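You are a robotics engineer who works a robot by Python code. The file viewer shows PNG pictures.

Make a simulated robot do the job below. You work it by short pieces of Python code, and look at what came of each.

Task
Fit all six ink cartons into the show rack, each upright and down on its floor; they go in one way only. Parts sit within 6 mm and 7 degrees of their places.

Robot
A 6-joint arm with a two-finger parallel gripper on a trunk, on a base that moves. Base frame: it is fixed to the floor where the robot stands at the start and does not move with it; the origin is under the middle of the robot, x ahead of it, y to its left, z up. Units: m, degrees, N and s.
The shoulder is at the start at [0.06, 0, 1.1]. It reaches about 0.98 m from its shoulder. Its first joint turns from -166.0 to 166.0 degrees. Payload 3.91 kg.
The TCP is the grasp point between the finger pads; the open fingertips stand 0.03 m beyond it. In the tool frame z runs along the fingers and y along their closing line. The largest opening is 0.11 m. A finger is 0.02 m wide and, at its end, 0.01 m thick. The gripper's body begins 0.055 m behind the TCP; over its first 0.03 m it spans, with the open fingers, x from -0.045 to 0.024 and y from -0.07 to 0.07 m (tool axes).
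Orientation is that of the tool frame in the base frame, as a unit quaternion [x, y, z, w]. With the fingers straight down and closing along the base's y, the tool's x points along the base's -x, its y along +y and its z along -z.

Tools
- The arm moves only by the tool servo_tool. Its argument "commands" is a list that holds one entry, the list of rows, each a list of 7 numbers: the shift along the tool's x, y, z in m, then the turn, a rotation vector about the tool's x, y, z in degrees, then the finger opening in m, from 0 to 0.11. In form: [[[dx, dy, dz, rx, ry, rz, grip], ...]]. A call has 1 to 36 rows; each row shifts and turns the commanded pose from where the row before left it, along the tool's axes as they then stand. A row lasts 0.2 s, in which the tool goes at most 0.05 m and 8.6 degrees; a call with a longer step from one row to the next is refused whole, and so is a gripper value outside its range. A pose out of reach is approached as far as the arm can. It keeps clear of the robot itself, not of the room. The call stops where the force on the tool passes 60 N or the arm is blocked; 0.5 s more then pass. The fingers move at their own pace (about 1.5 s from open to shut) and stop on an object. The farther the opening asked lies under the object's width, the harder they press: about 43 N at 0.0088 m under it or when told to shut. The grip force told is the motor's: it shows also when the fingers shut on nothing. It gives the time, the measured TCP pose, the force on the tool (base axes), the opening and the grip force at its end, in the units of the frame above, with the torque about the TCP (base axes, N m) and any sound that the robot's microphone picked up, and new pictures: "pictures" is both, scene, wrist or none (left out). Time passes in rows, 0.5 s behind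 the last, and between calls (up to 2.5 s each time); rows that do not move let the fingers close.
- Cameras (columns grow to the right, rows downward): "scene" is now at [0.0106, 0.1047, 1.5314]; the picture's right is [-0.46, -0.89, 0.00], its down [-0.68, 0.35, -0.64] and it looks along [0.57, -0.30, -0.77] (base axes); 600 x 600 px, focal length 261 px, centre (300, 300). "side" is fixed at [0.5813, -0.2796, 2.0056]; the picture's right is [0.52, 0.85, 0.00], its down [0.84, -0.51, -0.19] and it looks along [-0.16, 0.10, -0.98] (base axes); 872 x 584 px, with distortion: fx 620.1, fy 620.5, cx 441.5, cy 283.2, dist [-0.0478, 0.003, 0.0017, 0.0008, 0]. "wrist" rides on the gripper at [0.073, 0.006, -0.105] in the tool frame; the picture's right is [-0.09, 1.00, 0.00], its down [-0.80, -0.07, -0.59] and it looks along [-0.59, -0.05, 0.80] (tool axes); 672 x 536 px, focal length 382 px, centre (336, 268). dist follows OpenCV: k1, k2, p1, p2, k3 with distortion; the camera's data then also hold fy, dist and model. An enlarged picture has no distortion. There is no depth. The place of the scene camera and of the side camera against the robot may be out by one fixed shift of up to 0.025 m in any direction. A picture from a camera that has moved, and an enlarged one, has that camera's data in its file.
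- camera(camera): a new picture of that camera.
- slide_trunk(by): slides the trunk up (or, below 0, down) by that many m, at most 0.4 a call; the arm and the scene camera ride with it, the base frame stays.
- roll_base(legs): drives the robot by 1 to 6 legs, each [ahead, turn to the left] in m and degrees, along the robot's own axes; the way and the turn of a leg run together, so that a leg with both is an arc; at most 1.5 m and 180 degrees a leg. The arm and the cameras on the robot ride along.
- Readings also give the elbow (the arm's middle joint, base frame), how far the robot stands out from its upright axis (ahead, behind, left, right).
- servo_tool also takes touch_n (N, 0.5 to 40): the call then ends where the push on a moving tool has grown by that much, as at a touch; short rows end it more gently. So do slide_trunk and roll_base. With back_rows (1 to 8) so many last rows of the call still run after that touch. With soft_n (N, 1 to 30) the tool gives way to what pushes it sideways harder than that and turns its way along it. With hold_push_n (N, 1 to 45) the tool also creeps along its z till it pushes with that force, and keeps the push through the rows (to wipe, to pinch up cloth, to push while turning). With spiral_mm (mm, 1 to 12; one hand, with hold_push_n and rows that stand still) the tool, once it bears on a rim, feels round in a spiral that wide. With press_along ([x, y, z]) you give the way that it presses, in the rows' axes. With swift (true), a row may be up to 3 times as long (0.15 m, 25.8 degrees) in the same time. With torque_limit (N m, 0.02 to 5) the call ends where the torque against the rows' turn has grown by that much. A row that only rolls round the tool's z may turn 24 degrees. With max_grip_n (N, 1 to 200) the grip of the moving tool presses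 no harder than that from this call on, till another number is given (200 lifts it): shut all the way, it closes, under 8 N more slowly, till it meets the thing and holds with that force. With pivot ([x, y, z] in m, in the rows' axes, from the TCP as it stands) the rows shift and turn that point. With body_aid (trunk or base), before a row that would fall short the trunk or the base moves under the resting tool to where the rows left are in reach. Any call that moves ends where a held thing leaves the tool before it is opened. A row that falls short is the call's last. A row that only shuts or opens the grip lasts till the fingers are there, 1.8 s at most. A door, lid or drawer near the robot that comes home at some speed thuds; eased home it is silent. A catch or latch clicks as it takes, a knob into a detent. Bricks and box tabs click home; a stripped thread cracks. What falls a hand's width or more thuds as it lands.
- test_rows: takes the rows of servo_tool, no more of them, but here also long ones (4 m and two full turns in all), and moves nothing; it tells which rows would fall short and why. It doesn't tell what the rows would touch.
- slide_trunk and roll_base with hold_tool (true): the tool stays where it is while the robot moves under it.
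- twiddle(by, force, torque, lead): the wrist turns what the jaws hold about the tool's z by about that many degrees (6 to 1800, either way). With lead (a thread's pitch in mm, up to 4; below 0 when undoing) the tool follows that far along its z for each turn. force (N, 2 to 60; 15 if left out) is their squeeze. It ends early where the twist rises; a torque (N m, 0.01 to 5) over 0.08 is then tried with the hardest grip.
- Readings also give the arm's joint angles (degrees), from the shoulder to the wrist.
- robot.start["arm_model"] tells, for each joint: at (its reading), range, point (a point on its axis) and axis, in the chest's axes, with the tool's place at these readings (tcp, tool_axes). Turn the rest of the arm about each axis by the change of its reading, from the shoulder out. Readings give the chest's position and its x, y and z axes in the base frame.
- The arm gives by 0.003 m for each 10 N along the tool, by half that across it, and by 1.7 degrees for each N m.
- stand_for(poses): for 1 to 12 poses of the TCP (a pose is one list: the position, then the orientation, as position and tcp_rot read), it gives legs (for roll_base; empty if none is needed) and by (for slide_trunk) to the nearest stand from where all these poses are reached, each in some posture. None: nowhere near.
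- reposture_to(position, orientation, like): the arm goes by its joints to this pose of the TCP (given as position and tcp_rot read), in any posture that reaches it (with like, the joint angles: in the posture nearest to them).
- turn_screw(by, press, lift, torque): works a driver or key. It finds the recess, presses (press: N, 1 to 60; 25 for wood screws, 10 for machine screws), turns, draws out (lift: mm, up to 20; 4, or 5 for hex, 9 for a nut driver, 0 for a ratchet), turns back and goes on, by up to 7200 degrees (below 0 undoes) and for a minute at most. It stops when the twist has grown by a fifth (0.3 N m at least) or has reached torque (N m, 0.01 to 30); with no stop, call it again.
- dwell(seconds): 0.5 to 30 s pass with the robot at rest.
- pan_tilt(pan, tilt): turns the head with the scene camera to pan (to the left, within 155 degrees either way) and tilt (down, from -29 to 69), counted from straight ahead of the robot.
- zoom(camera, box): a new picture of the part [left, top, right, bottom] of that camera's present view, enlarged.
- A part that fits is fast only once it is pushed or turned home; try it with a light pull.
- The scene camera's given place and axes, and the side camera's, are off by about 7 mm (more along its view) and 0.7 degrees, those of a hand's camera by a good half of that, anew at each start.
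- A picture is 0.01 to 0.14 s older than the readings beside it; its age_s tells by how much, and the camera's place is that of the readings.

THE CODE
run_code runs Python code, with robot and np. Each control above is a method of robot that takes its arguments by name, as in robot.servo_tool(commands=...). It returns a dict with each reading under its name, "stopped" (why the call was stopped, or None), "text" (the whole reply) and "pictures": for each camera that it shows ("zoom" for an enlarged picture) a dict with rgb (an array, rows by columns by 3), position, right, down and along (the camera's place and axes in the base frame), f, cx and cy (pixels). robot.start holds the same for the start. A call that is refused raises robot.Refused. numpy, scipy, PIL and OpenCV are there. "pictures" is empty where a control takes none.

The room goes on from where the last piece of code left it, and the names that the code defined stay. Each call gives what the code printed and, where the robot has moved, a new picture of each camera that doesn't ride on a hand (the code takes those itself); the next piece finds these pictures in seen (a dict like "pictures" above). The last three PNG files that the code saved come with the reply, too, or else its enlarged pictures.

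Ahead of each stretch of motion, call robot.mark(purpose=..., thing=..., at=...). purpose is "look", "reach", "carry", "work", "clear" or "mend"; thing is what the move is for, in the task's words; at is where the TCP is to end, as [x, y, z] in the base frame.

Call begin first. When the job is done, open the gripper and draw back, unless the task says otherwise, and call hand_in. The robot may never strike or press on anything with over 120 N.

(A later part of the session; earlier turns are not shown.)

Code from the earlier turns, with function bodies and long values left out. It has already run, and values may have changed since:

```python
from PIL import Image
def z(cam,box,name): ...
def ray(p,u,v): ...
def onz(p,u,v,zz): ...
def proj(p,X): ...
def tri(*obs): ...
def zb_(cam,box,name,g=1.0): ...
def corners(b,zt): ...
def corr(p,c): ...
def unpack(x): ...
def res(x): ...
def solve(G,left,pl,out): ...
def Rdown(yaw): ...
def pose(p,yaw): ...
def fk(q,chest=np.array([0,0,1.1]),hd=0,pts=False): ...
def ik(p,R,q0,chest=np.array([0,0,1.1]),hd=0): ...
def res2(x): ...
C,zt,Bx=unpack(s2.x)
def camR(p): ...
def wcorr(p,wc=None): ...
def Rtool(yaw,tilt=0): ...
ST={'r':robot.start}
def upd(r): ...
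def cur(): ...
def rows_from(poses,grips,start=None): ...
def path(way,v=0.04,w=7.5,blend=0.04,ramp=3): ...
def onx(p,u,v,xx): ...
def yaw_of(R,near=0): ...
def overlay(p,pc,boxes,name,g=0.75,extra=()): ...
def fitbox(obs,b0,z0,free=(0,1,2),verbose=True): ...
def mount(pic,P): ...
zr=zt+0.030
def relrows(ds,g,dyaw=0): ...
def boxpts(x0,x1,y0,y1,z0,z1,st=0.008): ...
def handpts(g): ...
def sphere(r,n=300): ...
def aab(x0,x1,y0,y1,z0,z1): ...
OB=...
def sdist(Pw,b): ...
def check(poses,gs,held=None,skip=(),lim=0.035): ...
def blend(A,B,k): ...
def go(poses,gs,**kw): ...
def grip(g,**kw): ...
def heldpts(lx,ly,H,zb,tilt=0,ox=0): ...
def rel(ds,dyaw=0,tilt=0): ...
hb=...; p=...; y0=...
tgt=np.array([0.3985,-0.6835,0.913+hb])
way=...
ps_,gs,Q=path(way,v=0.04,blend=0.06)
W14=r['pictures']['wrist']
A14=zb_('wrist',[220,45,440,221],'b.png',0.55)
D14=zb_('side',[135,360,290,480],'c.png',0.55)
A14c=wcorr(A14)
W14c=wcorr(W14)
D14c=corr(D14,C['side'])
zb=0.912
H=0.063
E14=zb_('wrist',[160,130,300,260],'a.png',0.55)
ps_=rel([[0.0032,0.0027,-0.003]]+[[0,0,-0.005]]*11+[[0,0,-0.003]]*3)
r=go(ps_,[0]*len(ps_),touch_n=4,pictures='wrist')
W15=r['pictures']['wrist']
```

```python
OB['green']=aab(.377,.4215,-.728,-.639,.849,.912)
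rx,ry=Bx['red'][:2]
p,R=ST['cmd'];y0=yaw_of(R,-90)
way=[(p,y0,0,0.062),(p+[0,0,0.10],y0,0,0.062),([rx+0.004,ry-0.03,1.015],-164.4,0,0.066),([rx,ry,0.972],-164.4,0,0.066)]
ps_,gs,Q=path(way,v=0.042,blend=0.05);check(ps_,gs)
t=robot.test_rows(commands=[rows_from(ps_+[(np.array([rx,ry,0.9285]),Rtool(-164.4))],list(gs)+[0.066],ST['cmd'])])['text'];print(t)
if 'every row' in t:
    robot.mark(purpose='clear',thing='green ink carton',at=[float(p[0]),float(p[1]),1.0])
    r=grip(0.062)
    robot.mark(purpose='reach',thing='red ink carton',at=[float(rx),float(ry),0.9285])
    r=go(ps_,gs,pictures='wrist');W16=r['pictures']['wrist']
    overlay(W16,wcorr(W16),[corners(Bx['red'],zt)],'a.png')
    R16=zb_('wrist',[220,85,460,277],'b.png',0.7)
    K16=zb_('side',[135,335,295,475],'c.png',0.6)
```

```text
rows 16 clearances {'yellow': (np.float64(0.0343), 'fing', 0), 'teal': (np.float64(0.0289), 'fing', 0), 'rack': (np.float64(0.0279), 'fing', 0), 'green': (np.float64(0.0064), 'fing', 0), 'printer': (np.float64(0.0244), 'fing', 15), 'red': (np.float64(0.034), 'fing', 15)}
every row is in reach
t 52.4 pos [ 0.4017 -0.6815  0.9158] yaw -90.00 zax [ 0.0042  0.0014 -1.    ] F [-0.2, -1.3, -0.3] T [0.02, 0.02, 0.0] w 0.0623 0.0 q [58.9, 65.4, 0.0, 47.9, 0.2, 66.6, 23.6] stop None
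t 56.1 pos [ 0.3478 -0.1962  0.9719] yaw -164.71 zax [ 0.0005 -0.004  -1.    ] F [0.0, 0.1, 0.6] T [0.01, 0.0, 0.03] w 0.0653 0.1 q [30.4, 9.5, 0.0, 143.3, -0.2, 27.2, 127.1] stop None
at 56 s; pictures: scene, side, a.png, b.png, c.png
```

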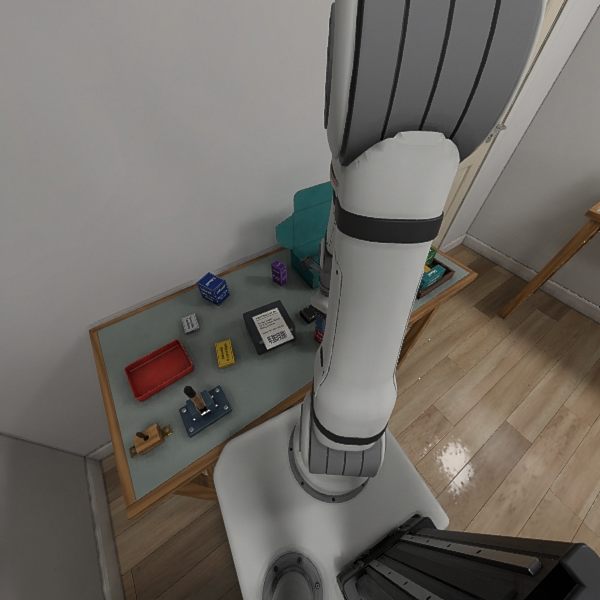

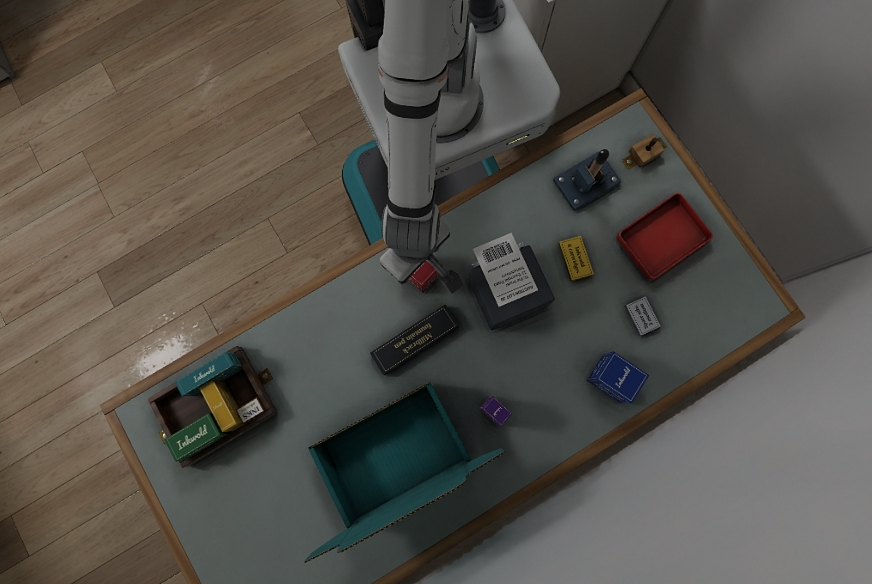

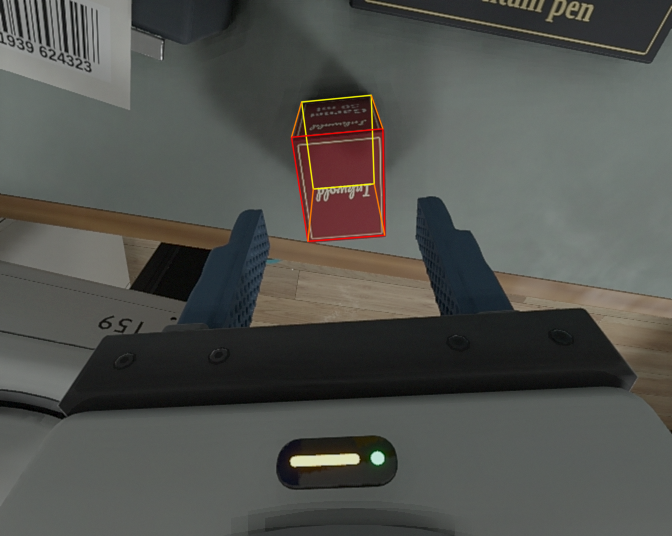

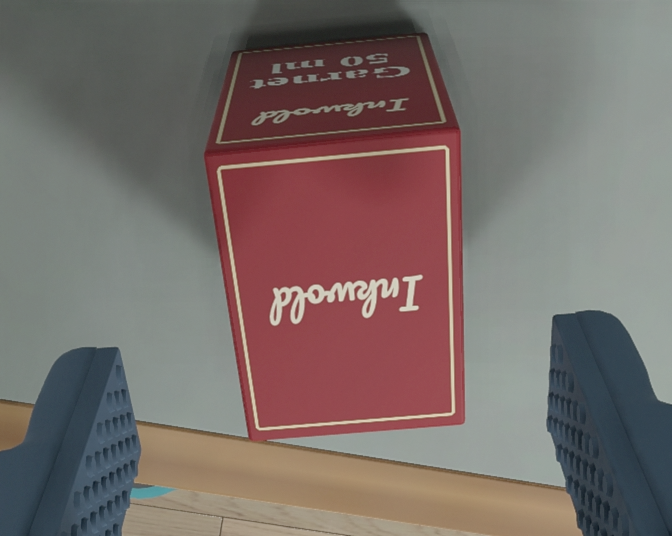

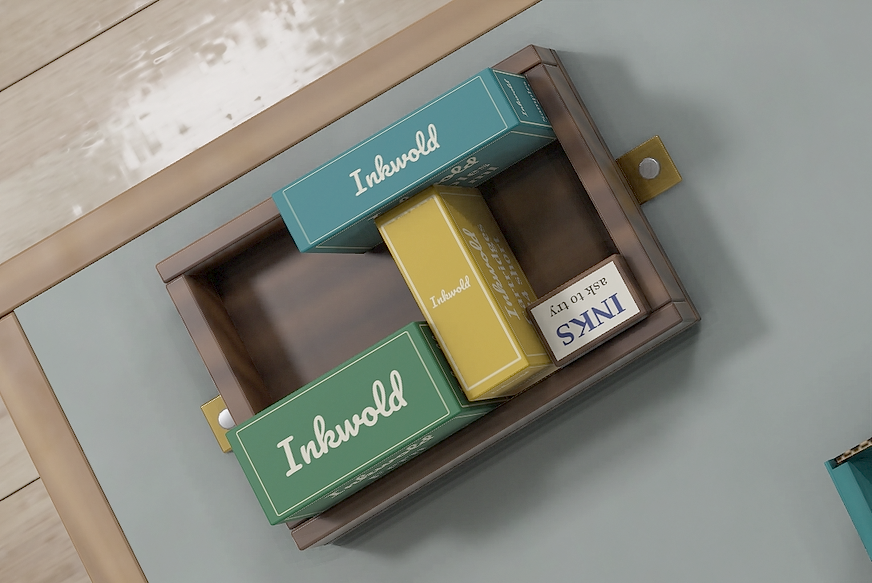

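```python
xr=fitbox([(wcorr(R16),[(204,154),(461,127),(465,423),(249,440)],[(232,52),(427,33)])],Bx['red'],zt,free=(0,1,2,3,4,5))
xr=fitbox([(wcorr(R16),[(204,154),(461,127),(465,423),(249,440)],[(232,52),(427,33)])],Bx['red'],zt,free=(0,1,2))
xgr=fitbox([(corr(K16,C['side']),[(226,432),(414,322),(461,407),(273,525)],[])],np.r_[.399,-.68,np.pi/2,Bx['green'][3:]],0.8493,free=(0,1,2,3,4))
p,R=ST['cmd'];yw=np.degrees(xr[2])-180;zg=zt+0.0872
ps_,gs,Q=path([(p,yaw_of(R,-164),0,0.066),([*xr[:2],p[2]-0.02],yw,0,0.066),([*xr[:2],zg],yw,0,0.066)],v=0.02,blend=0.01,ramp=2)
if np.linalg.norm(xr[:2]-p[:2])<0.006:
    r=go(ps_,gs)
    r=grip(0,max_grip_n=30,pictures='wrist');W17=r['pictures']['wrist']
    R17=zb_('wrist',[220,85,460,277],'b.png',0.7)
    S17=zb_('side',[370,237,467,302],'a.png',0.7)
    print(r['chest position'])
```

```text
xy [ 0.3459 -0.1994] yaw 15.76 dims [57.4893 43.1124 69.0724] z0 0.8413 rms 0.67
xy [ 0.3457 -0.1994] yaw 15.76 dims [57.769  42.7372 68.7011] z0 0.8413 rms 1.08
xy [ 0.398  -0.6802] yaw 90.15 dims [87.0971 41.9992 62.1453] z0 0.8493 rms 1.17
t 57.5 pos [ 0.3456 -0.2     0.9282] yaw -164.13 zax [ 0.0003 -0.002  -1.    ] F [-0.3, -0.6, 0.5] T [0.0, -0.01, 0.02] w 0.0653 0.0 q [30.9, 16.9, 0.0, 144.5, -0.3, 18.5, 126.1] stop None
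t 59.7 pos [ 0.3445 -0.1985  0.9292] yaw -164.13 zax [ 0.0003 -0.002  -1.    ] F [0.0, 0.4, 5.7] T [0.0, 0.01, 0.04] w 0.0429 25.0 q [30.9, 16.8, 0.0, 144.5, -0.2, 18.6, 126.1] stop None
[0.045, -0.0012, 1.0994]
at 60 s; pictures: scene, side, b.png, a.png
```

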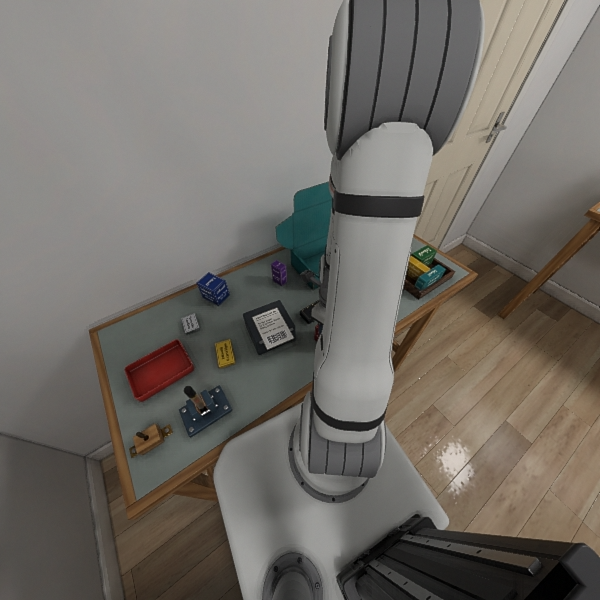

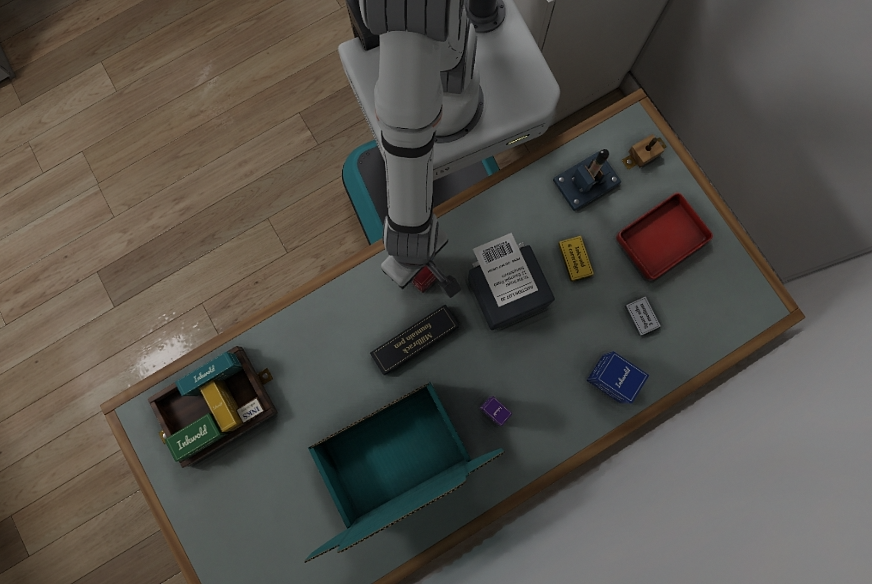

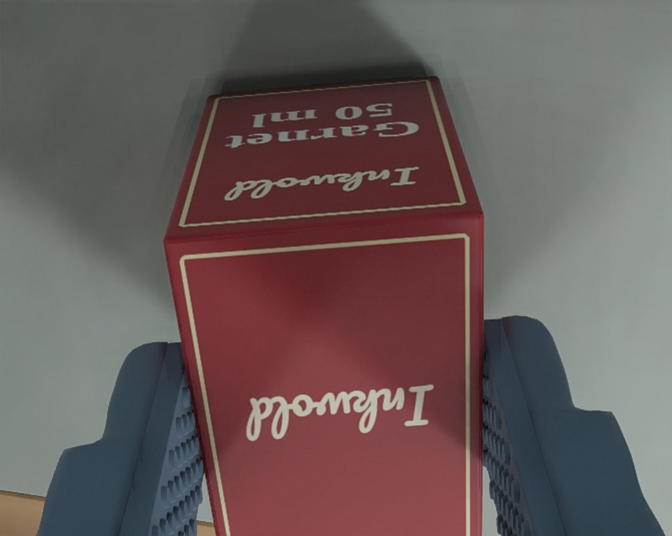

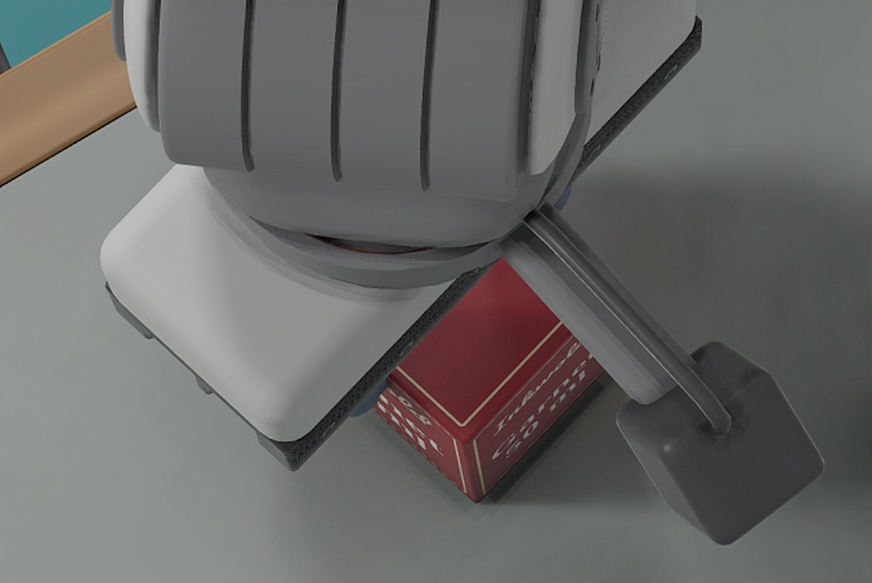

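```python
p,R=ST['cmd'];y0=yaw_of(R,-164);hb=p[2]-zt;print(hb)
tgt=np.array([0.3618,-0.5853,0.922+hb])
way=[(p,y0,0,0),(p+[0,-0.005,0.115],y0,0,0),([0.3618,-0.575,1.045],-180.3,0,0),(tgt,-180.3,0,0)]
ps_,gs,Q=path(way,v=0.036,blend=0.07)
check(ps_,[0.043]*len(ps_),held=heldpts(.058,.043,.069,hb),skip=('red',))
robot.mark(purpose='carry',thing='red ink carton',at=[0.3618,-0.5853,0.9365])
r=go(ps_,gs,pictures='wrist');W18=r['pictures']['wrist']
del OB['red']
Image.fromarray((255*(W18['rgb']/255.)**0.65).astype(np.uint8)).save('a.png')
A18=zb_('wrist',[220,85,460,277],'b.png',0.6)
D18=zb_('side',[155,340,290,450],'c.png',0.55)
```

```text
0.08708484790883975
rows 16 clearances {'printer': (np.float64(0.0251), 'fing', 0), 'yellow': (np.float64(0.018), 'held', 15), 'teal': (np.float64(0.0072), 'held', 15), 'green': (np.float64(0.0336), 'held', 15)}
t 63.3 pos [ 0.3615 -0.5856  1.0068] yaw 179.77 zax [ 0.     0.004 -1.   ] F [-1.3, 0.2, -0.1] T [-0.01, 0.01, -0.01] w 0.0429 26.0 q [58.7, 42.1, 0.0, 79.2, 0.0, 58.9, 114.3] stop None
at 63 s; pictures: scene, side, a.png, b.png, c.png
```

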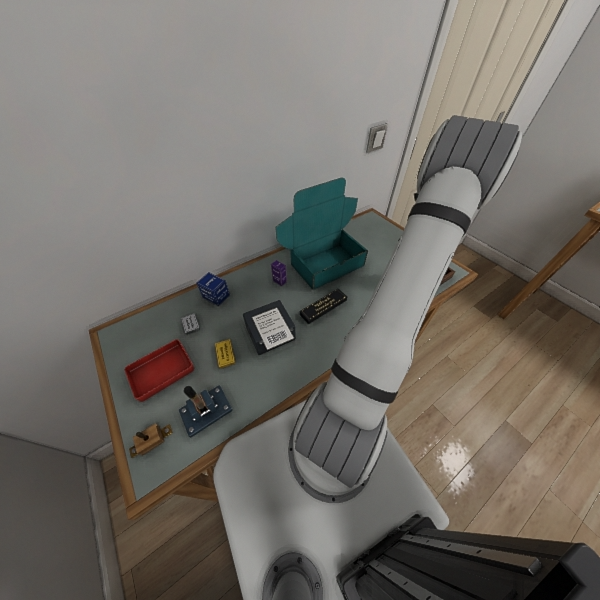

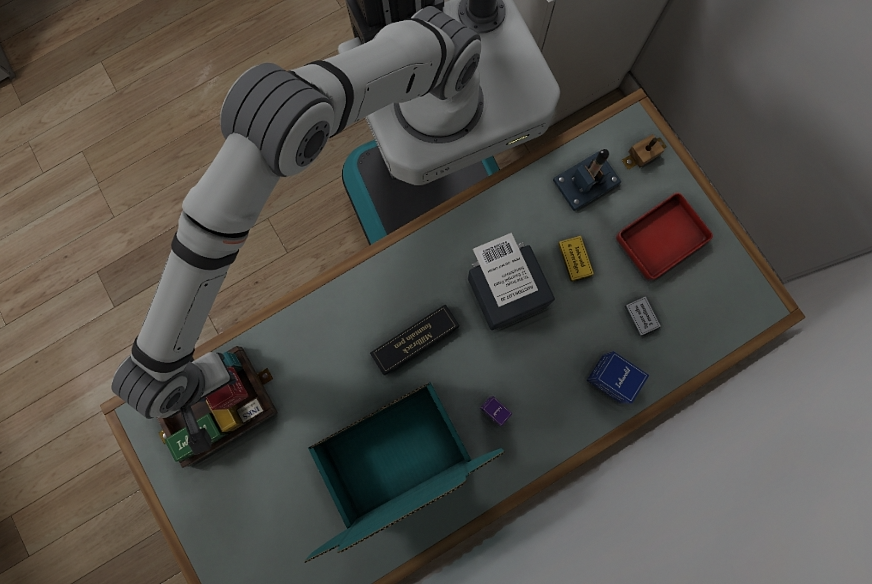

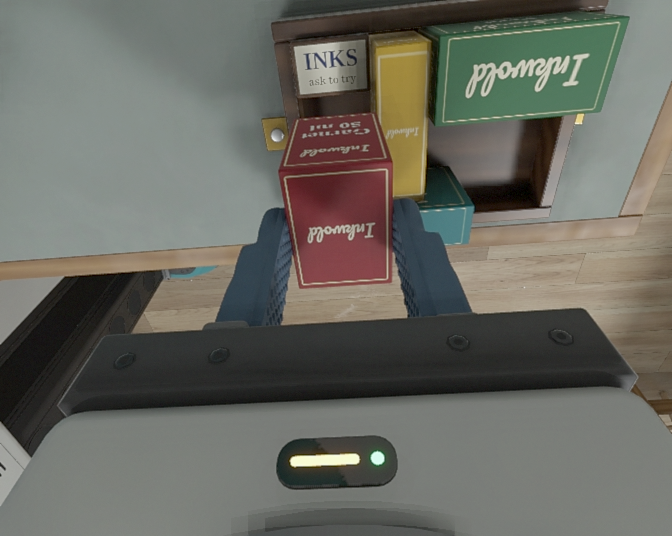

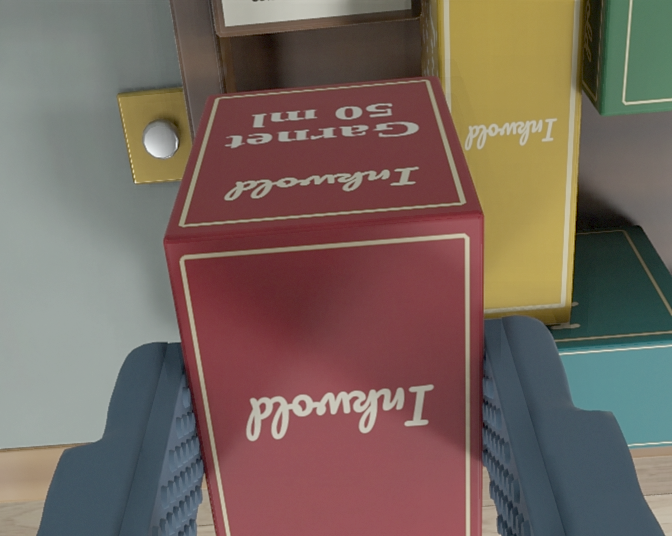

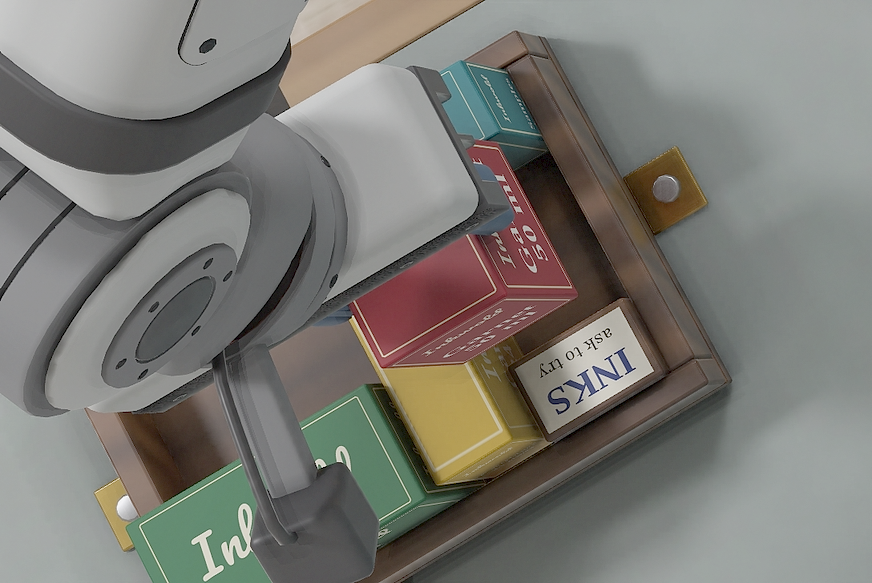

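```python
A18c=wcorr(A18);W18c=wcorr(W18);D18c=corr(D18,C['side'])
x18=fitbox([(A18c,[(163,240),(484,210)],[(208,96),(437,75)]),(W18c,[(298,288),(391,283)],[])],np.r_[0.3618,-0.5853,np.radians(-0.3),0.058,0.0432,0.069],0.921,free=(0,1,2,6))
zb=0.9205;H=0.069
print('carton b',[onz(A18c,*uv,zb) for uv in [(208,96),(437,75)]],'t',[onz(A18c,*uv,zb+H) for uv in [(163,240),(484,210)]],[onz(W18c,*uv,zb+H) for uv in [(298,288),(391,283)]])
print('yellow',[onz(A18c,*uv,0.9043) for uv in [(438,2),(441,75),(582,2),(573,320)]])
print('block',[onz(A18c,*uv,zt+.038) for uv in [(217,38),(420,17)]],'wall',[onz(A18c,*uv,zr) for uv in [(218,45),(225,92)]])
print('teal',[onz(A18c,*uv,0.914) for uv in [(555,341),(672,334)]])
print('side carton',[onz(D18c,*uv,zb) for uv in [(578,294),(498,143)]],[onz(D18c,*uv,zb+H) for uv in [(503,296),(381,368)]])
print('side blk',[onz(D18c,*uv,zt+.038) for uv in [(509,367),(627,297)]],'wall',onz(D18c,505,70,zr),onz(D18c,620,280,zr),'yellow',onz(D18c,512,441,0.9043),onz(D18c,470,365,0.9043))
```

```text
xy [ 0.3611 -0.5862] yaw -0.21 dims [58.  43.2 69. ] z0 0.9175 rms 1.22
carton b [array([ 0.3909, -0.5651,  0.9205]), array([ 0.3907, -0.6074,  0.9205])] t [array([ 0.3912, -0.5654,  0.9895]), array([ 0.3914, -0.6078,  0.9895])] [array([ 0.3349, -0.5643,  0.9895]), array([ 0.334 , -0.6067,  0.9895])]
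yellow [array([ 0.3997, -0.6092,  0.9043]), array([ 0.3864, -0.6094,  0.9043]), array([ 0.3972, -0.6364,  0.9043]), array([ 0.3305, -0.6377,  0.9043])]
block [array([ 0.3919, -0.5635,  0.8793]), array([ 0.3921, -0.6072,  0.8793])] wall [array([ 0.3887, -0.5626,  0.8713]), array([ 0.3786, -0.5627,  0.8713])]
teal [array([ 0.3308, -0.632 ,  0.914 ]), array([ 0.3302, -0.6574,  0.914 ])]
side carton [array([ 0.3896, -0.562 ,  0.9205]), array([ 0.3329, -0.5614,  0.9205])] [array([ 0.3899, -0.5639,  0.9895]), array([ 0.3896, -0.6054,  0.9895])]
side blk [array([ 0.3918, -0.6039,  0.8793]), array([ 0.3922, -0.5591,  0.8793])] wall [ 0.3011 -0.5603  0.8713] [ 0.3846 -0.5604  0.8713] yellow [ 0.4173 -0.607   0.9043] [ 0.3886 -0.6073  0.9043]
at 63 s; pictures: none, as the robot has not moved
```

```python
ps_=rel([[-0.0003,0,-0.005]]+[[0,0,-0.005]]*12+[[0,0,-0.003]]*4)
r=go(ps_,[0]*len(ps_),touch_n=4,pictures='wrist');W19=r['pictures']['wrist']
print(W19['position']-W18['position'])
Image.fromarray((255*(W19['rgb']/255.)**0.65).astype(np.uint8)).save('a.png')
A19=zb_('wrist',[220,85,460,277],'b.png',0.6)
D19=zb_('side',[155,340,290,450],'c.png',0.55)
```

```text
t 67.3 pos [ 0.3605 -0.584   0.9353] yaw 179.89 zax [ 0.     0.004 -1.   ] F [-0.8, 0.2, -0.5] T [-0.05, 0.02, -0.01] w 0.0429 25.3 q [58.7, 47.1, 0.0, 81.8, 0.0, 51.3, 114.3] stop stopped in row 17: the force on the tool changed by as much as was asked; the commanded pose now lies on the row's line, as far along as the tool got
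[ 0.0003  0.0023 -0.0704]
at 67 s; pictures: scene, side, a.png, b.png, c.png
```

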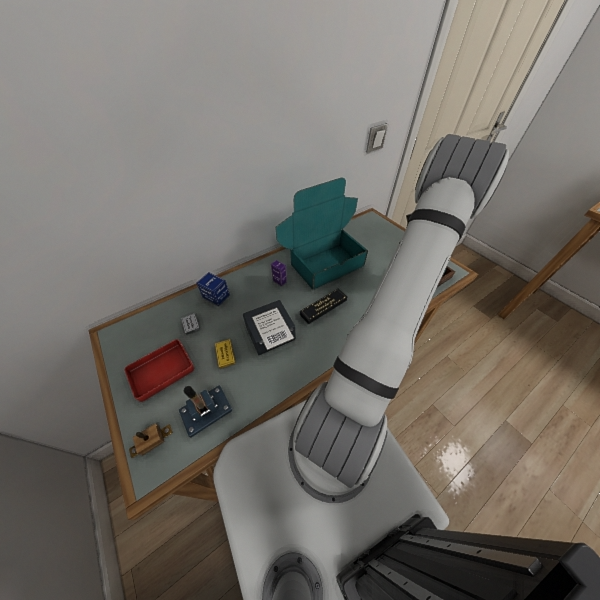

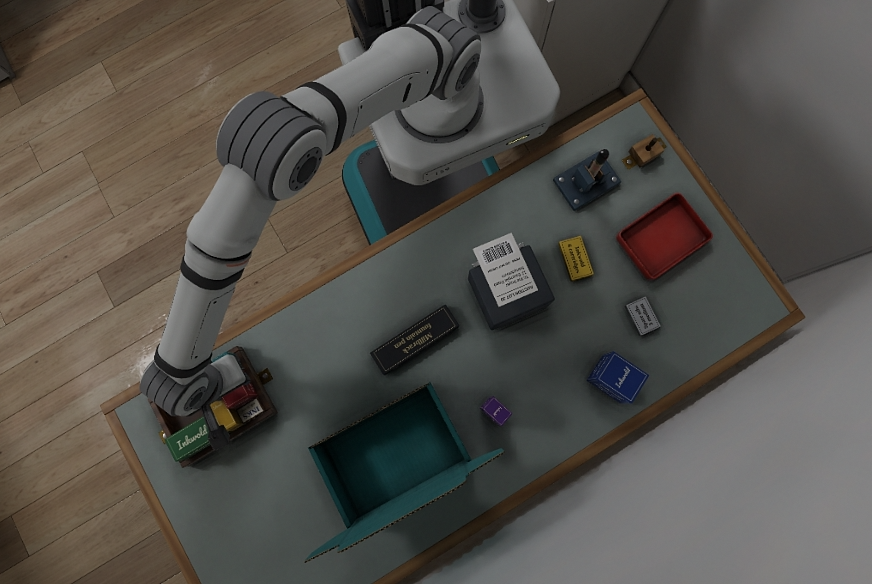

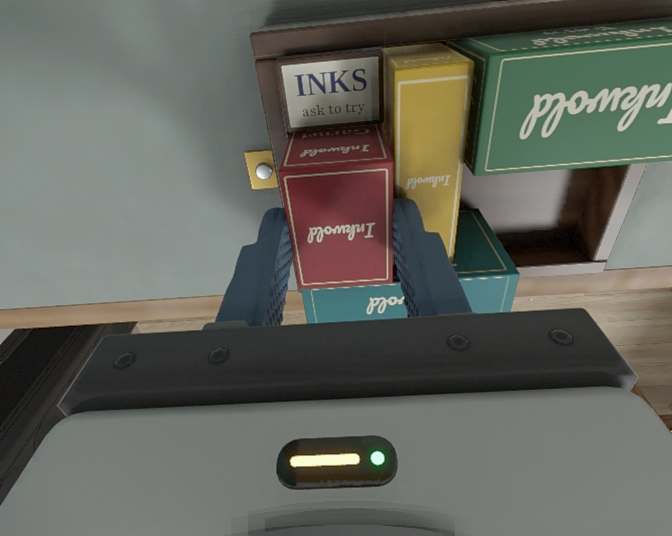

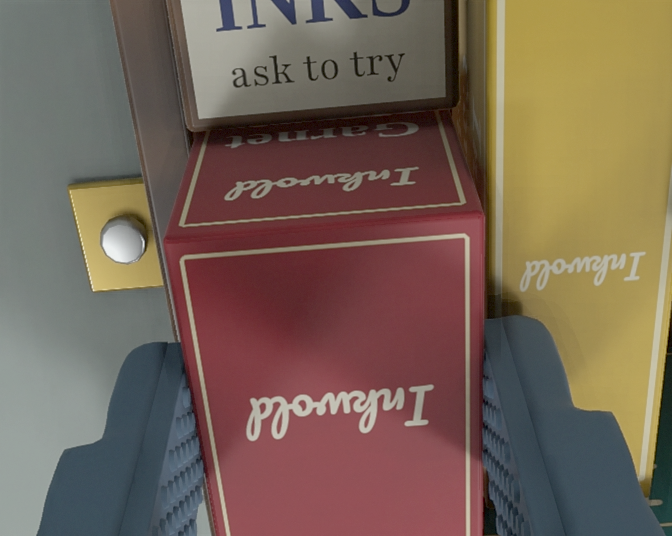

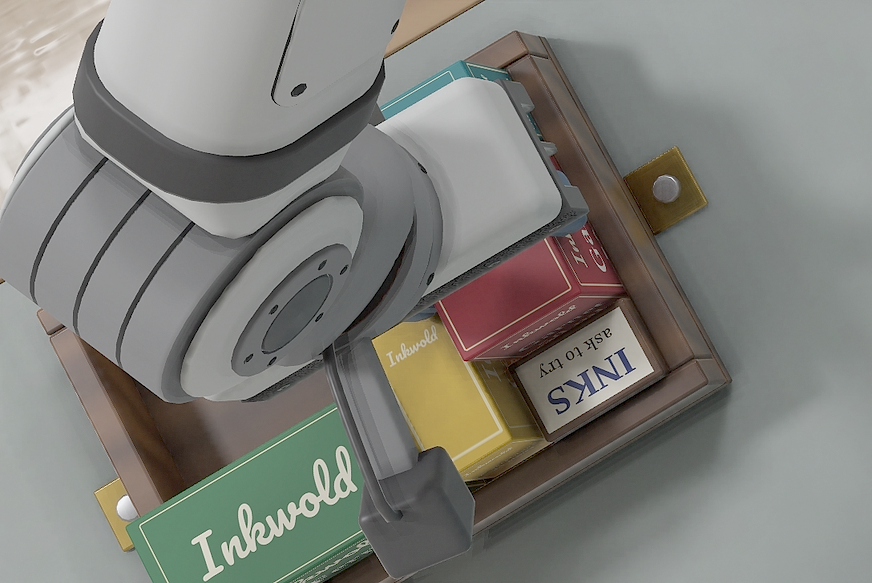

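```python
OB['red']=aab(.333,.391,-.607,-.563,.849,.918)
bx,by=Bx['blue'][:2]+0.010*np.array([np.cos(Bx['blue'][2]),np.sin(Bx['blue'][2])])
p,R=ST['cmd'];y0=yaw_of(R,-180)
way=[(p,y0,0,0.058),(p+[0,0,0.09],y0,0,0.058),([0.50,-0.20,1.035],-45,0,0.072),([bx-0.012,by-0.01,1.02],23.9,0,0.082),([bx,by,0.975],23.9,0,0.082)]
ps_,gs,Q=path(way,v=0.042,w=8.2,blend=0.08);check(ps_,gs)
check([(np.array([bx,by,0.918]),Rtool(23.9))],[0.082])
t=robot.test_rows(commands=[rows_from(ps_,gs,ST['cmd'])])['text'];print(t);print(Q[:6])
if 'every row' in t:
    robot.mark(purpose='clear',thing='red ink carton',at=[float(p[0]),float(p[1]),1.01])
    r=grip(0.058)
    robot.mark(purpose='reach',thing='blue ink carton',at=[float(bx),float(by),0.918])
    r=go(ps_,gs,pictures='wrist');W20=r['pictures']['wrist']
    overlay(W20,wcorr(W20),[corners(Bx['blue'],zt)],'a.png')
    B20=zb_('wrist',[200,50,480,274],'b.png',0.7)
    K20=zb_('side',[135,335,295,475],'c.png',0.6)
```

```text
rows 30 clearances {'yellow': (np.float64(0.0148), 'fing', 0), 'teal': (np.float64(0.0197), 'fing', 0), 'green': (np.float64(0.0177), 'fing', 0), 'red': (np.float64(0.006), 'fing', 0), 'wall': (np.float64(0.0208), 'back', 29), 'blue': (np.float64(0.0327), 'fing', 29)}
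rows 1 clearances {'blue': (np.float64(0.0121), 'fing', 0), 'wall': (np.float64(0.0208), 'back', 0)}
every row is in reach
[[   0.3605   -0.584     0.9488 -180.227     0.        0.058 ]
 [   0.3605   -0.584     0.9758 -180.227     0.        0.058 ]
 [   0.3653   -0.5709    1.0103 -175.6177    0.        0.0585]
 [   0.3734   -0.5484    1.0217 -167.7078    0.        0.0593]
 [   0.3816   -0.526     1.026  -159.7979    0.        0.0601]
 [   0.3897   -0.5035    1.0273 -151.888     0.        0.0609]]
t 67.8 pos [ 0.3606 -0.5841  0.9351] yaw 179.89 zax [ 0.     0.004 -1.   ] F [0.7, 0.4, -0.2] T [0.01, 0.02, 0.01] w 0.058 0.0 q [58.7, 47.1, 0.0, 81.7, 0.0, 51.3, 114.3] stop None
t 74.3 pos [0.708  0.0026 0.974 ] yaw 23.77 zax [-0.0063  0.0007 -1.    ] F [0.5, -0.2, 0.2] T [0.01, -0.02, 0.01] w 0.0812 0.1 q [-8.5, 40.7, 0.0, 87.4, -0.1, 52.2, -22.6] stop None
at 74 s; pictures: scene, side, a.png, b.png, c.png
```

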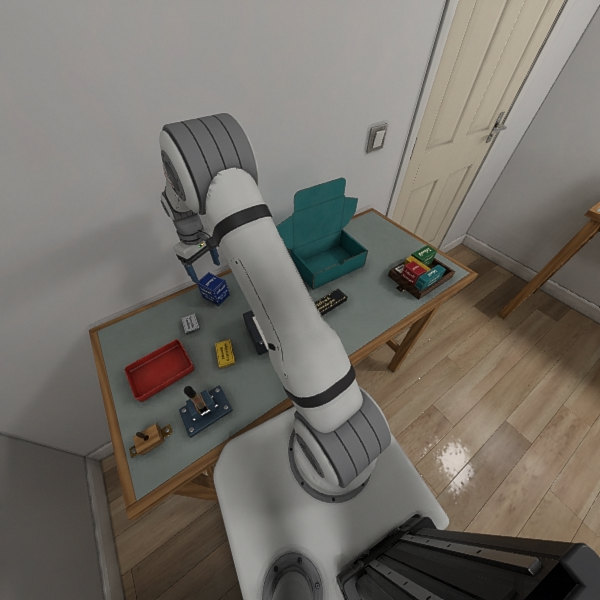

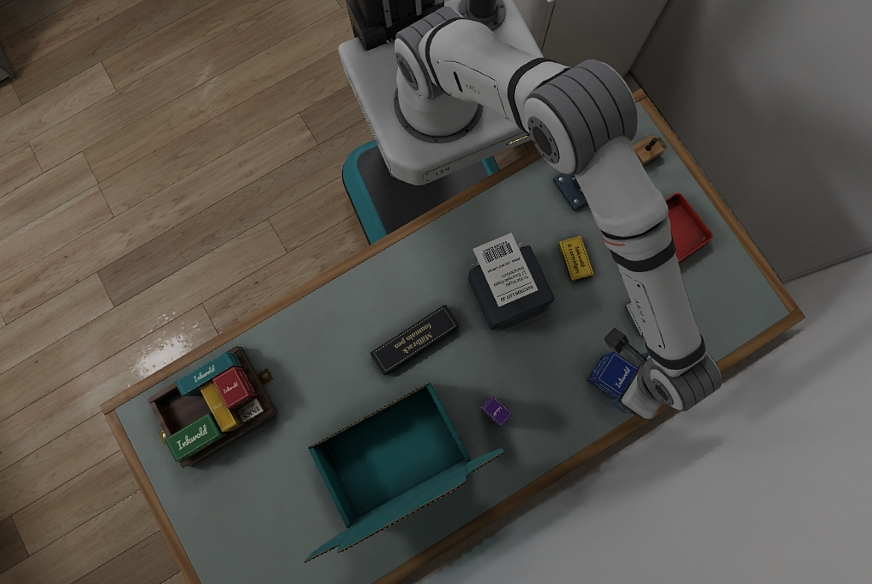

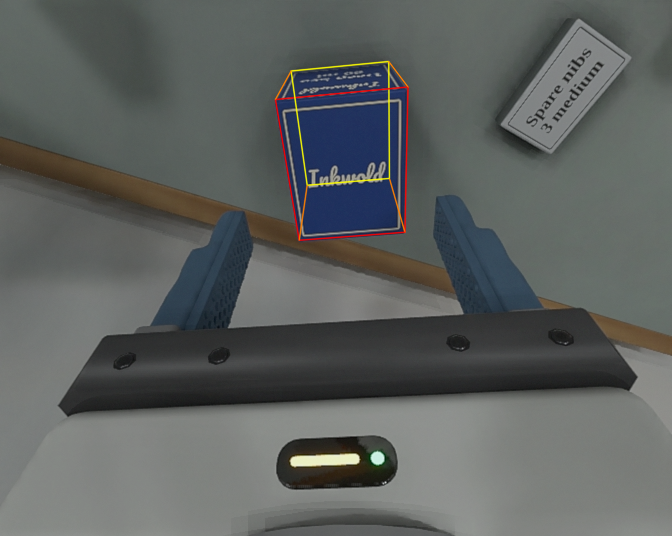

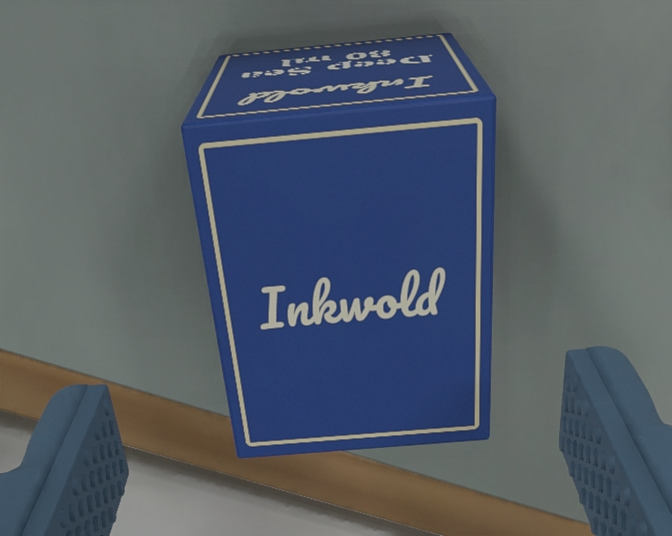

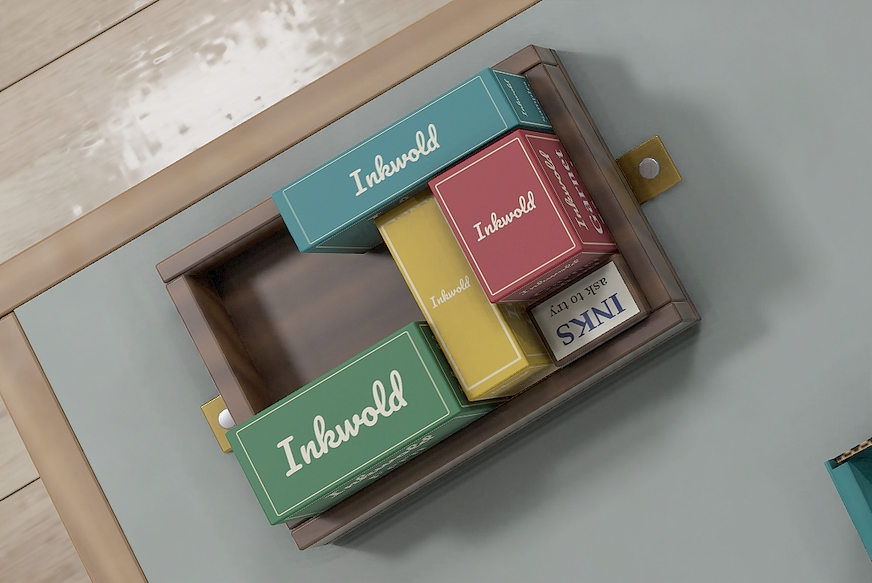

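```python
ob=[(wcorr(B20),[(181,127),(497,97),(490,438),(238,459)],[(219,55),(451,32)])]
xb=fitbox(ob,Bx['blue'],zt,free=(0,1,2,3,4,5))
p,R=ST['cmd'];yw=np.degrees(xb[2]);zg=zt+0.0733+0.003
gp=xb[:2]+0.010*np.array([np.cos(xb[2]),np.sin(xb[2])])
ps_,gs,Q=path([(p,yaw_of(R,24),0,0.082),([*gp,p[2]-0.02],yw,0,0.082),([*gp,zg],yw,0,0.082)],v=0.022,blend=0.01,ramp=2)
if np.linalg.norm(gp-p[:2])<0.006:
    r=go(ps_,gs)
    r=grip(0,max_grip_n=32,pictures='wrist');W21=r['pictures']['wrist']
    B21=zb_('wrist',[190,60,490,300],'b.png',0.7)
    p,R=ST['cmd'];y0=yaw_of(R,24);hb=p[2]-zt;print(hb)
    tgt=np.array([0.3495,-0.6975,0.922+hb])
    way=[(p,y0,0,0),(p+[-0.005,0,0.125],y0,0,0),([0.50,-0.20,1.045],15,0,0),([0.352,-0.69,1.05],-0.2,0,0),(tgt,-0.2,0,0)]
    ps_,gs,Q=path(way,v=0.04,blend=0.07)
    check(ps_,[0.058]*len(ps_),held=heldpts(.073,.058,.073,hb,ox=0.01),skip=('blue',))
    print(robot.test_rows(commands=[rows_from(ps_,gs,ST['cmd'])])['text'])
```

```text
xy [0.6982 0.0012] yaw 24.02 dims [71.4421 57.3562 74.6705] z0 0.8413 rms 0.39
t 75.7 pos [0.7082 0.0033 0.9173] yaw 23.77 zax [-0.0063  0.0007 -1.    ] F [0.1, -0.4, -0.6] T [-0.03, 0.0, -0.02] w 0.0812 0.2 q [-8.6, 45.6, 0.0, 88.5, -0.1, 46.2, -22.5] stop None
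t 77.4 pos [0.7077 0.0032 0.9171] yaw 23.65 zax [ 0.0012 -0.0059 -1.    ] F [-0.8, 0.0, -0.4] T [0.05, -0.01, -0.01] w 0.0583 25.7 q [-8.7, 45.4, 0.0, 88.8, -0.3, 45.8, -22.2] stop None
0.07618484790883984
rows 26 clearances {'wall': (np.float64(0.0203), 'back', 0), 'teal': (np.float64(0.0071), 'held', 25), 'green': (np.float64(0.01), 'held', 25)}
every row is in reach
at 77 s; pictures: scene, side, b.png
```

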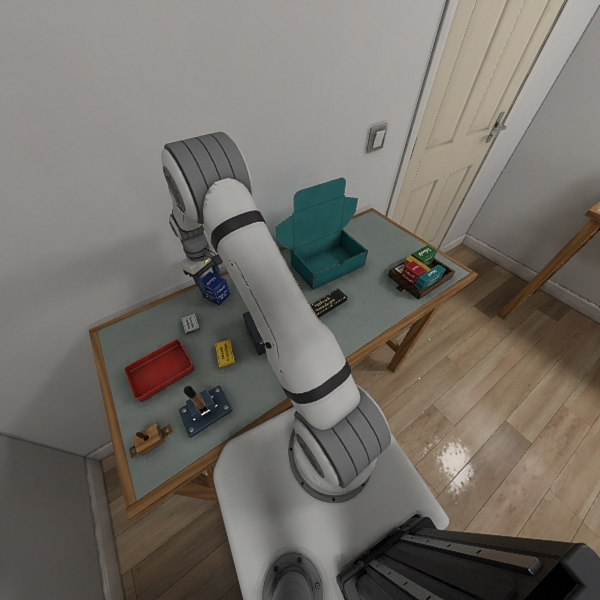

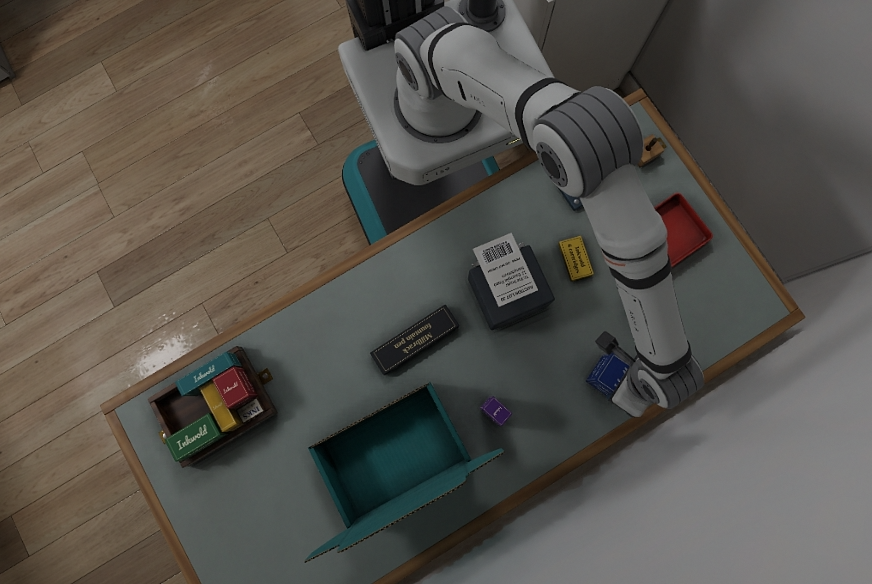

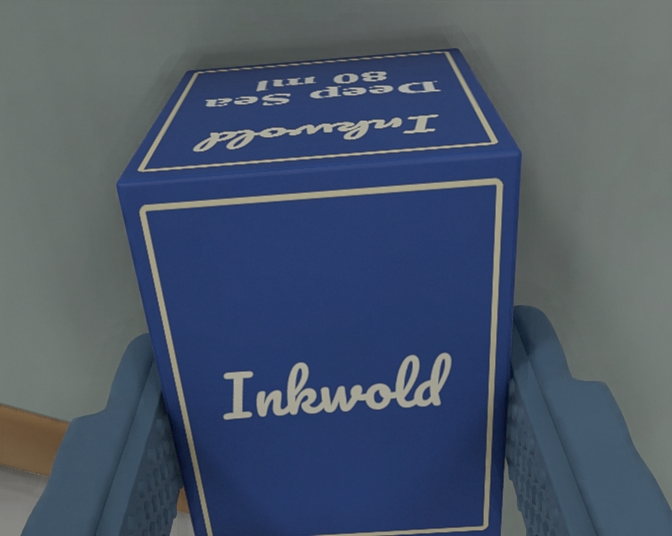

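```python
robot.mark(purpose='carry',thing='blue ink carton',at=[0.3495,-0.6975,0.925])
r=go(ps_,gs,pictures='wrist');W22=r['pictures']['wrist']
del OB['blue']
Image.fromarray((255*(W22['rgb']/255.)**0.65).astype(np.uint8)).save('a.png')
A22=zb_('wrist',[190,40,490,280],'b.png',0.6)
D22=zb_('side',[135,350,290,480],'c.png',0.55)
```

```text
t 83.1 pos [ 0.3497 -0.6983  1.0014] yaw -0.23 zax [-0.002  0.    -1.   ] F [0.8, -0.5, -2.3] T [0.0, -0.02, -0.01] w 0.0583 26.1 q [63.1, 59.8, 0.0, 45.7, 0.0, 74.5, -70.3] stop None
at 83 s; pictures: scene, side, a.png, b.png, c.png
```

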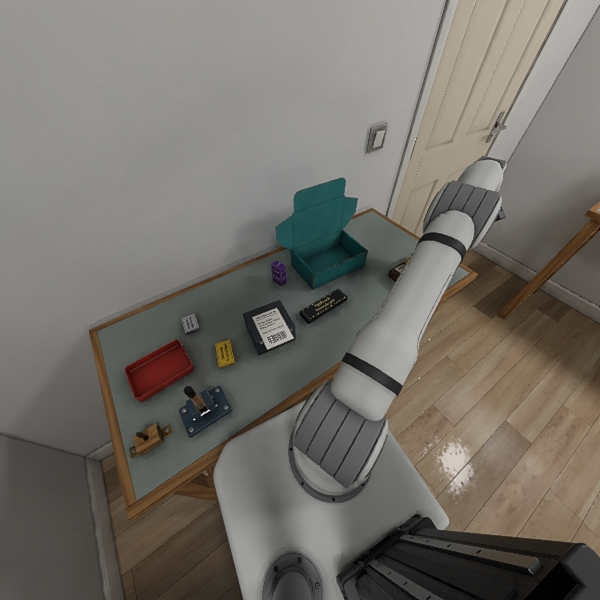

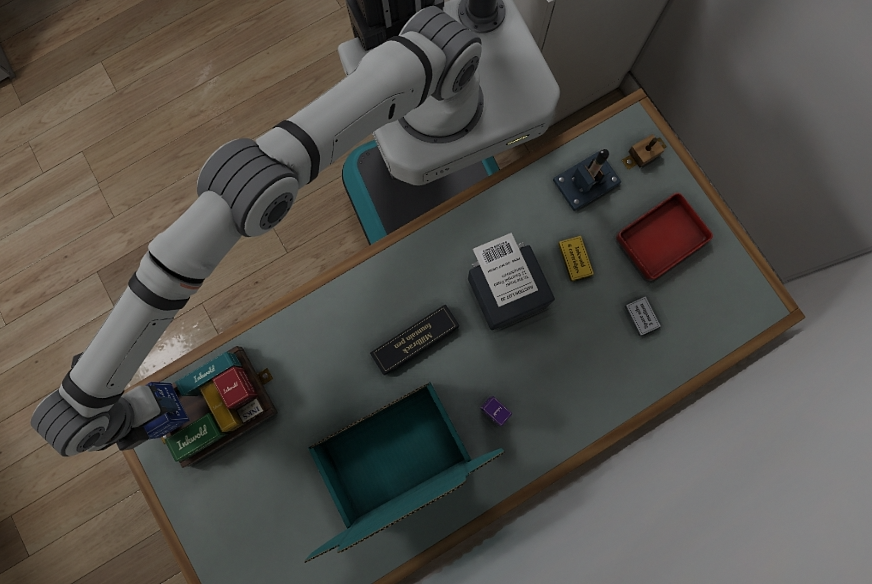

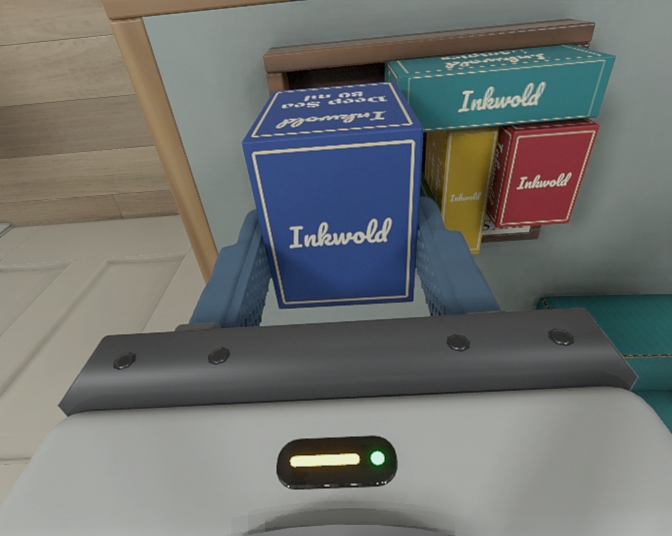

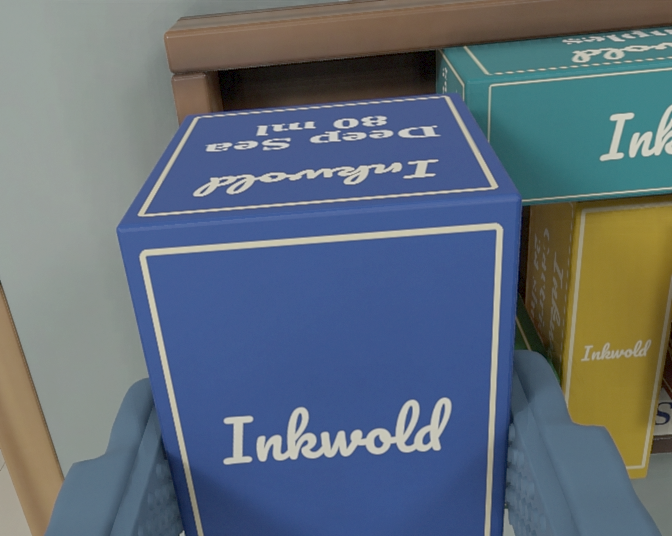

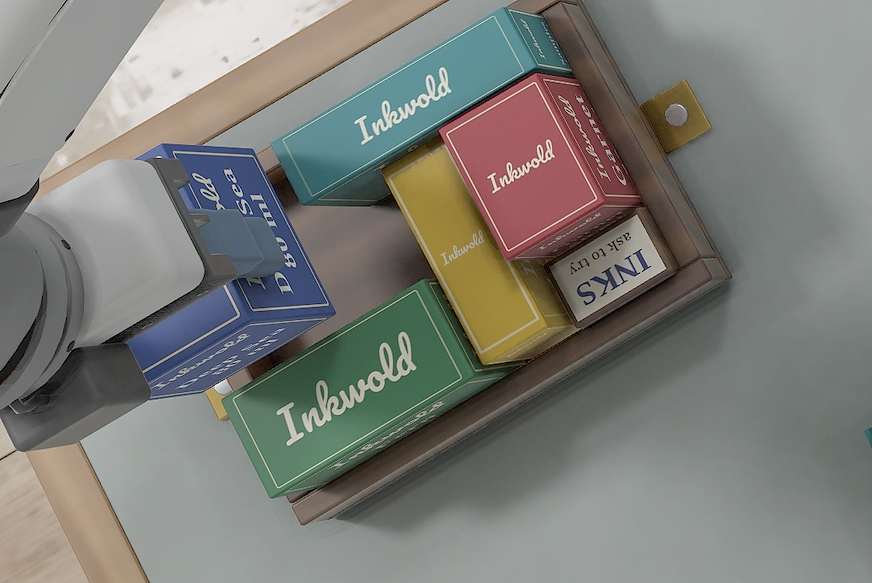

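```python
A22c=wcorr(A22);W22c=wcorr(W22);D22c=corr(D22,C['side'])
print(ST['cmd'][0],mount(W22,cur())[0])
x22=fitbox([(A22c,[(117,229),(522,198)],[(188,116),(458,93)]),(W22c,[(278,308),(413,301)],[])],np.r_[0.3395,-0.6975,np.radians(-0.2),0.0733,0.0584,0.074],0.923,free=(0,1,2,6))
zb=0.923;H=0.074
print('carton b',[onz(A22c,*uv,zb) for uv in [(188,116),(458,93)]],'t',[onz(A22c,*uv,zb+H) for uv in [(117,229),(522,198)]],[onz(W22c,*uv,zb+H) for uv in [(278,308),(413,301)]])
print('teal',[onz(A22c,*uv,0.914) for uv in [(465,83),(672,66),(525,205),(672,196)]])
print('wall',[onz(A22c,*uv,zr) for uv in [(216,69),(435,50),(224,110)]],'outer',[onz(A22c,*uv,zr) for uv in [(165,35),(172,73)]])
print('side carton',[onz(D22c,*uv,zb) for uv in [(335,313),(253,149),(200,392)]],[onz(D22c,*uv,zb+H) for uv in [(163,143),(250,318)]])
print('side green',[onz(D22c,*uv,0.912) for uv in [(222,399),(421,281),(474,374),(271,498)]],'teal',[onz(D22c,*uv,0.914) for uv in [(271,143),(303,205),(503,8)]])
print('side wall',[onz(D22c,*uv,zr) for uv in [(543,12),(268,168)]])
```

```text
[ 0.3496 -0.6978  0.9993] [ 0.0742  0.0056 -0.1034]
xy [ 0.3401 -0.6996] yaw -0.76 dims [73.3 58.4 74. ] z0 0.9207 rms 1.16
carton b [array([ 0.3027, -0.7273,  0.923 ]), array([ 0.3032, -0.67  ,  0.923 ])] t [array([ 0.3025, -0.7279,  0.997 ]), array([ 0.3032, -0.6704,  0.997 ])] [array([ 0.3736, -0.729 ,  0.997 ]), array([ 0.3748, -0.6714,  0.997 ])]
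teal [array([ 0.3031, -0.6674,  0.914 ]), array([ 0.3036, -0.6228,  0.914 ]), array([ 0.3306, -0.653 ,  0.914 ]), array([ 0.3315, -0.6187,  0.914 ])]
wall [array([ 0.3019, -0.7265,  0.8713]), array([ 0.3024, -0.6694,  0.8713]), array([ 0.3118, -0.726 ,  0.8713])] outer [array([ 0.293 , -0.7382,  0.8713]), array([ 0.3018, -0.7381,  0.8713])]
side carton [array([ 0.3728, -0.6679,  0.923 ]), array([ 0.301 , -0.6666,  0.923 ]), array([ 0.3721, -0.725 ,  0.923 ])] [array([ 0.3009, -0.6667,  0.997 ]), array([ 0.3723, -0.6678,  0.997 ])]
side green [array([ 0.3769, -0.7235,  0.912 ]), array([ 0.3774, -0.6379,  0.912 ]), array([ 0.4192, -0.6367,  0.912 ]), array([ 0.4195, -0.7241,  0.912 ])] teal [array([ 0.3003, -0.6628,  0.914 ]), array([ 0.3281, -0.663 ,  0.914 ]), array([ 0.3012, -0.5612,  0.914 ])]
side wall [array([ 0.3005, -0.559 ,  0.8713]), array([ 0.2979, -0.6834,  0.8713])]
at 83 s; pictures: none, as the robot has not moved
```

```python
E22=zb_('wrist',[250,40,362,130],'a.png',0.55)
F22=zb_('wrist',[345,40,457,130],'b.png',0.55)
```

```text
at 83 s; pictures: a.png, b.png
```

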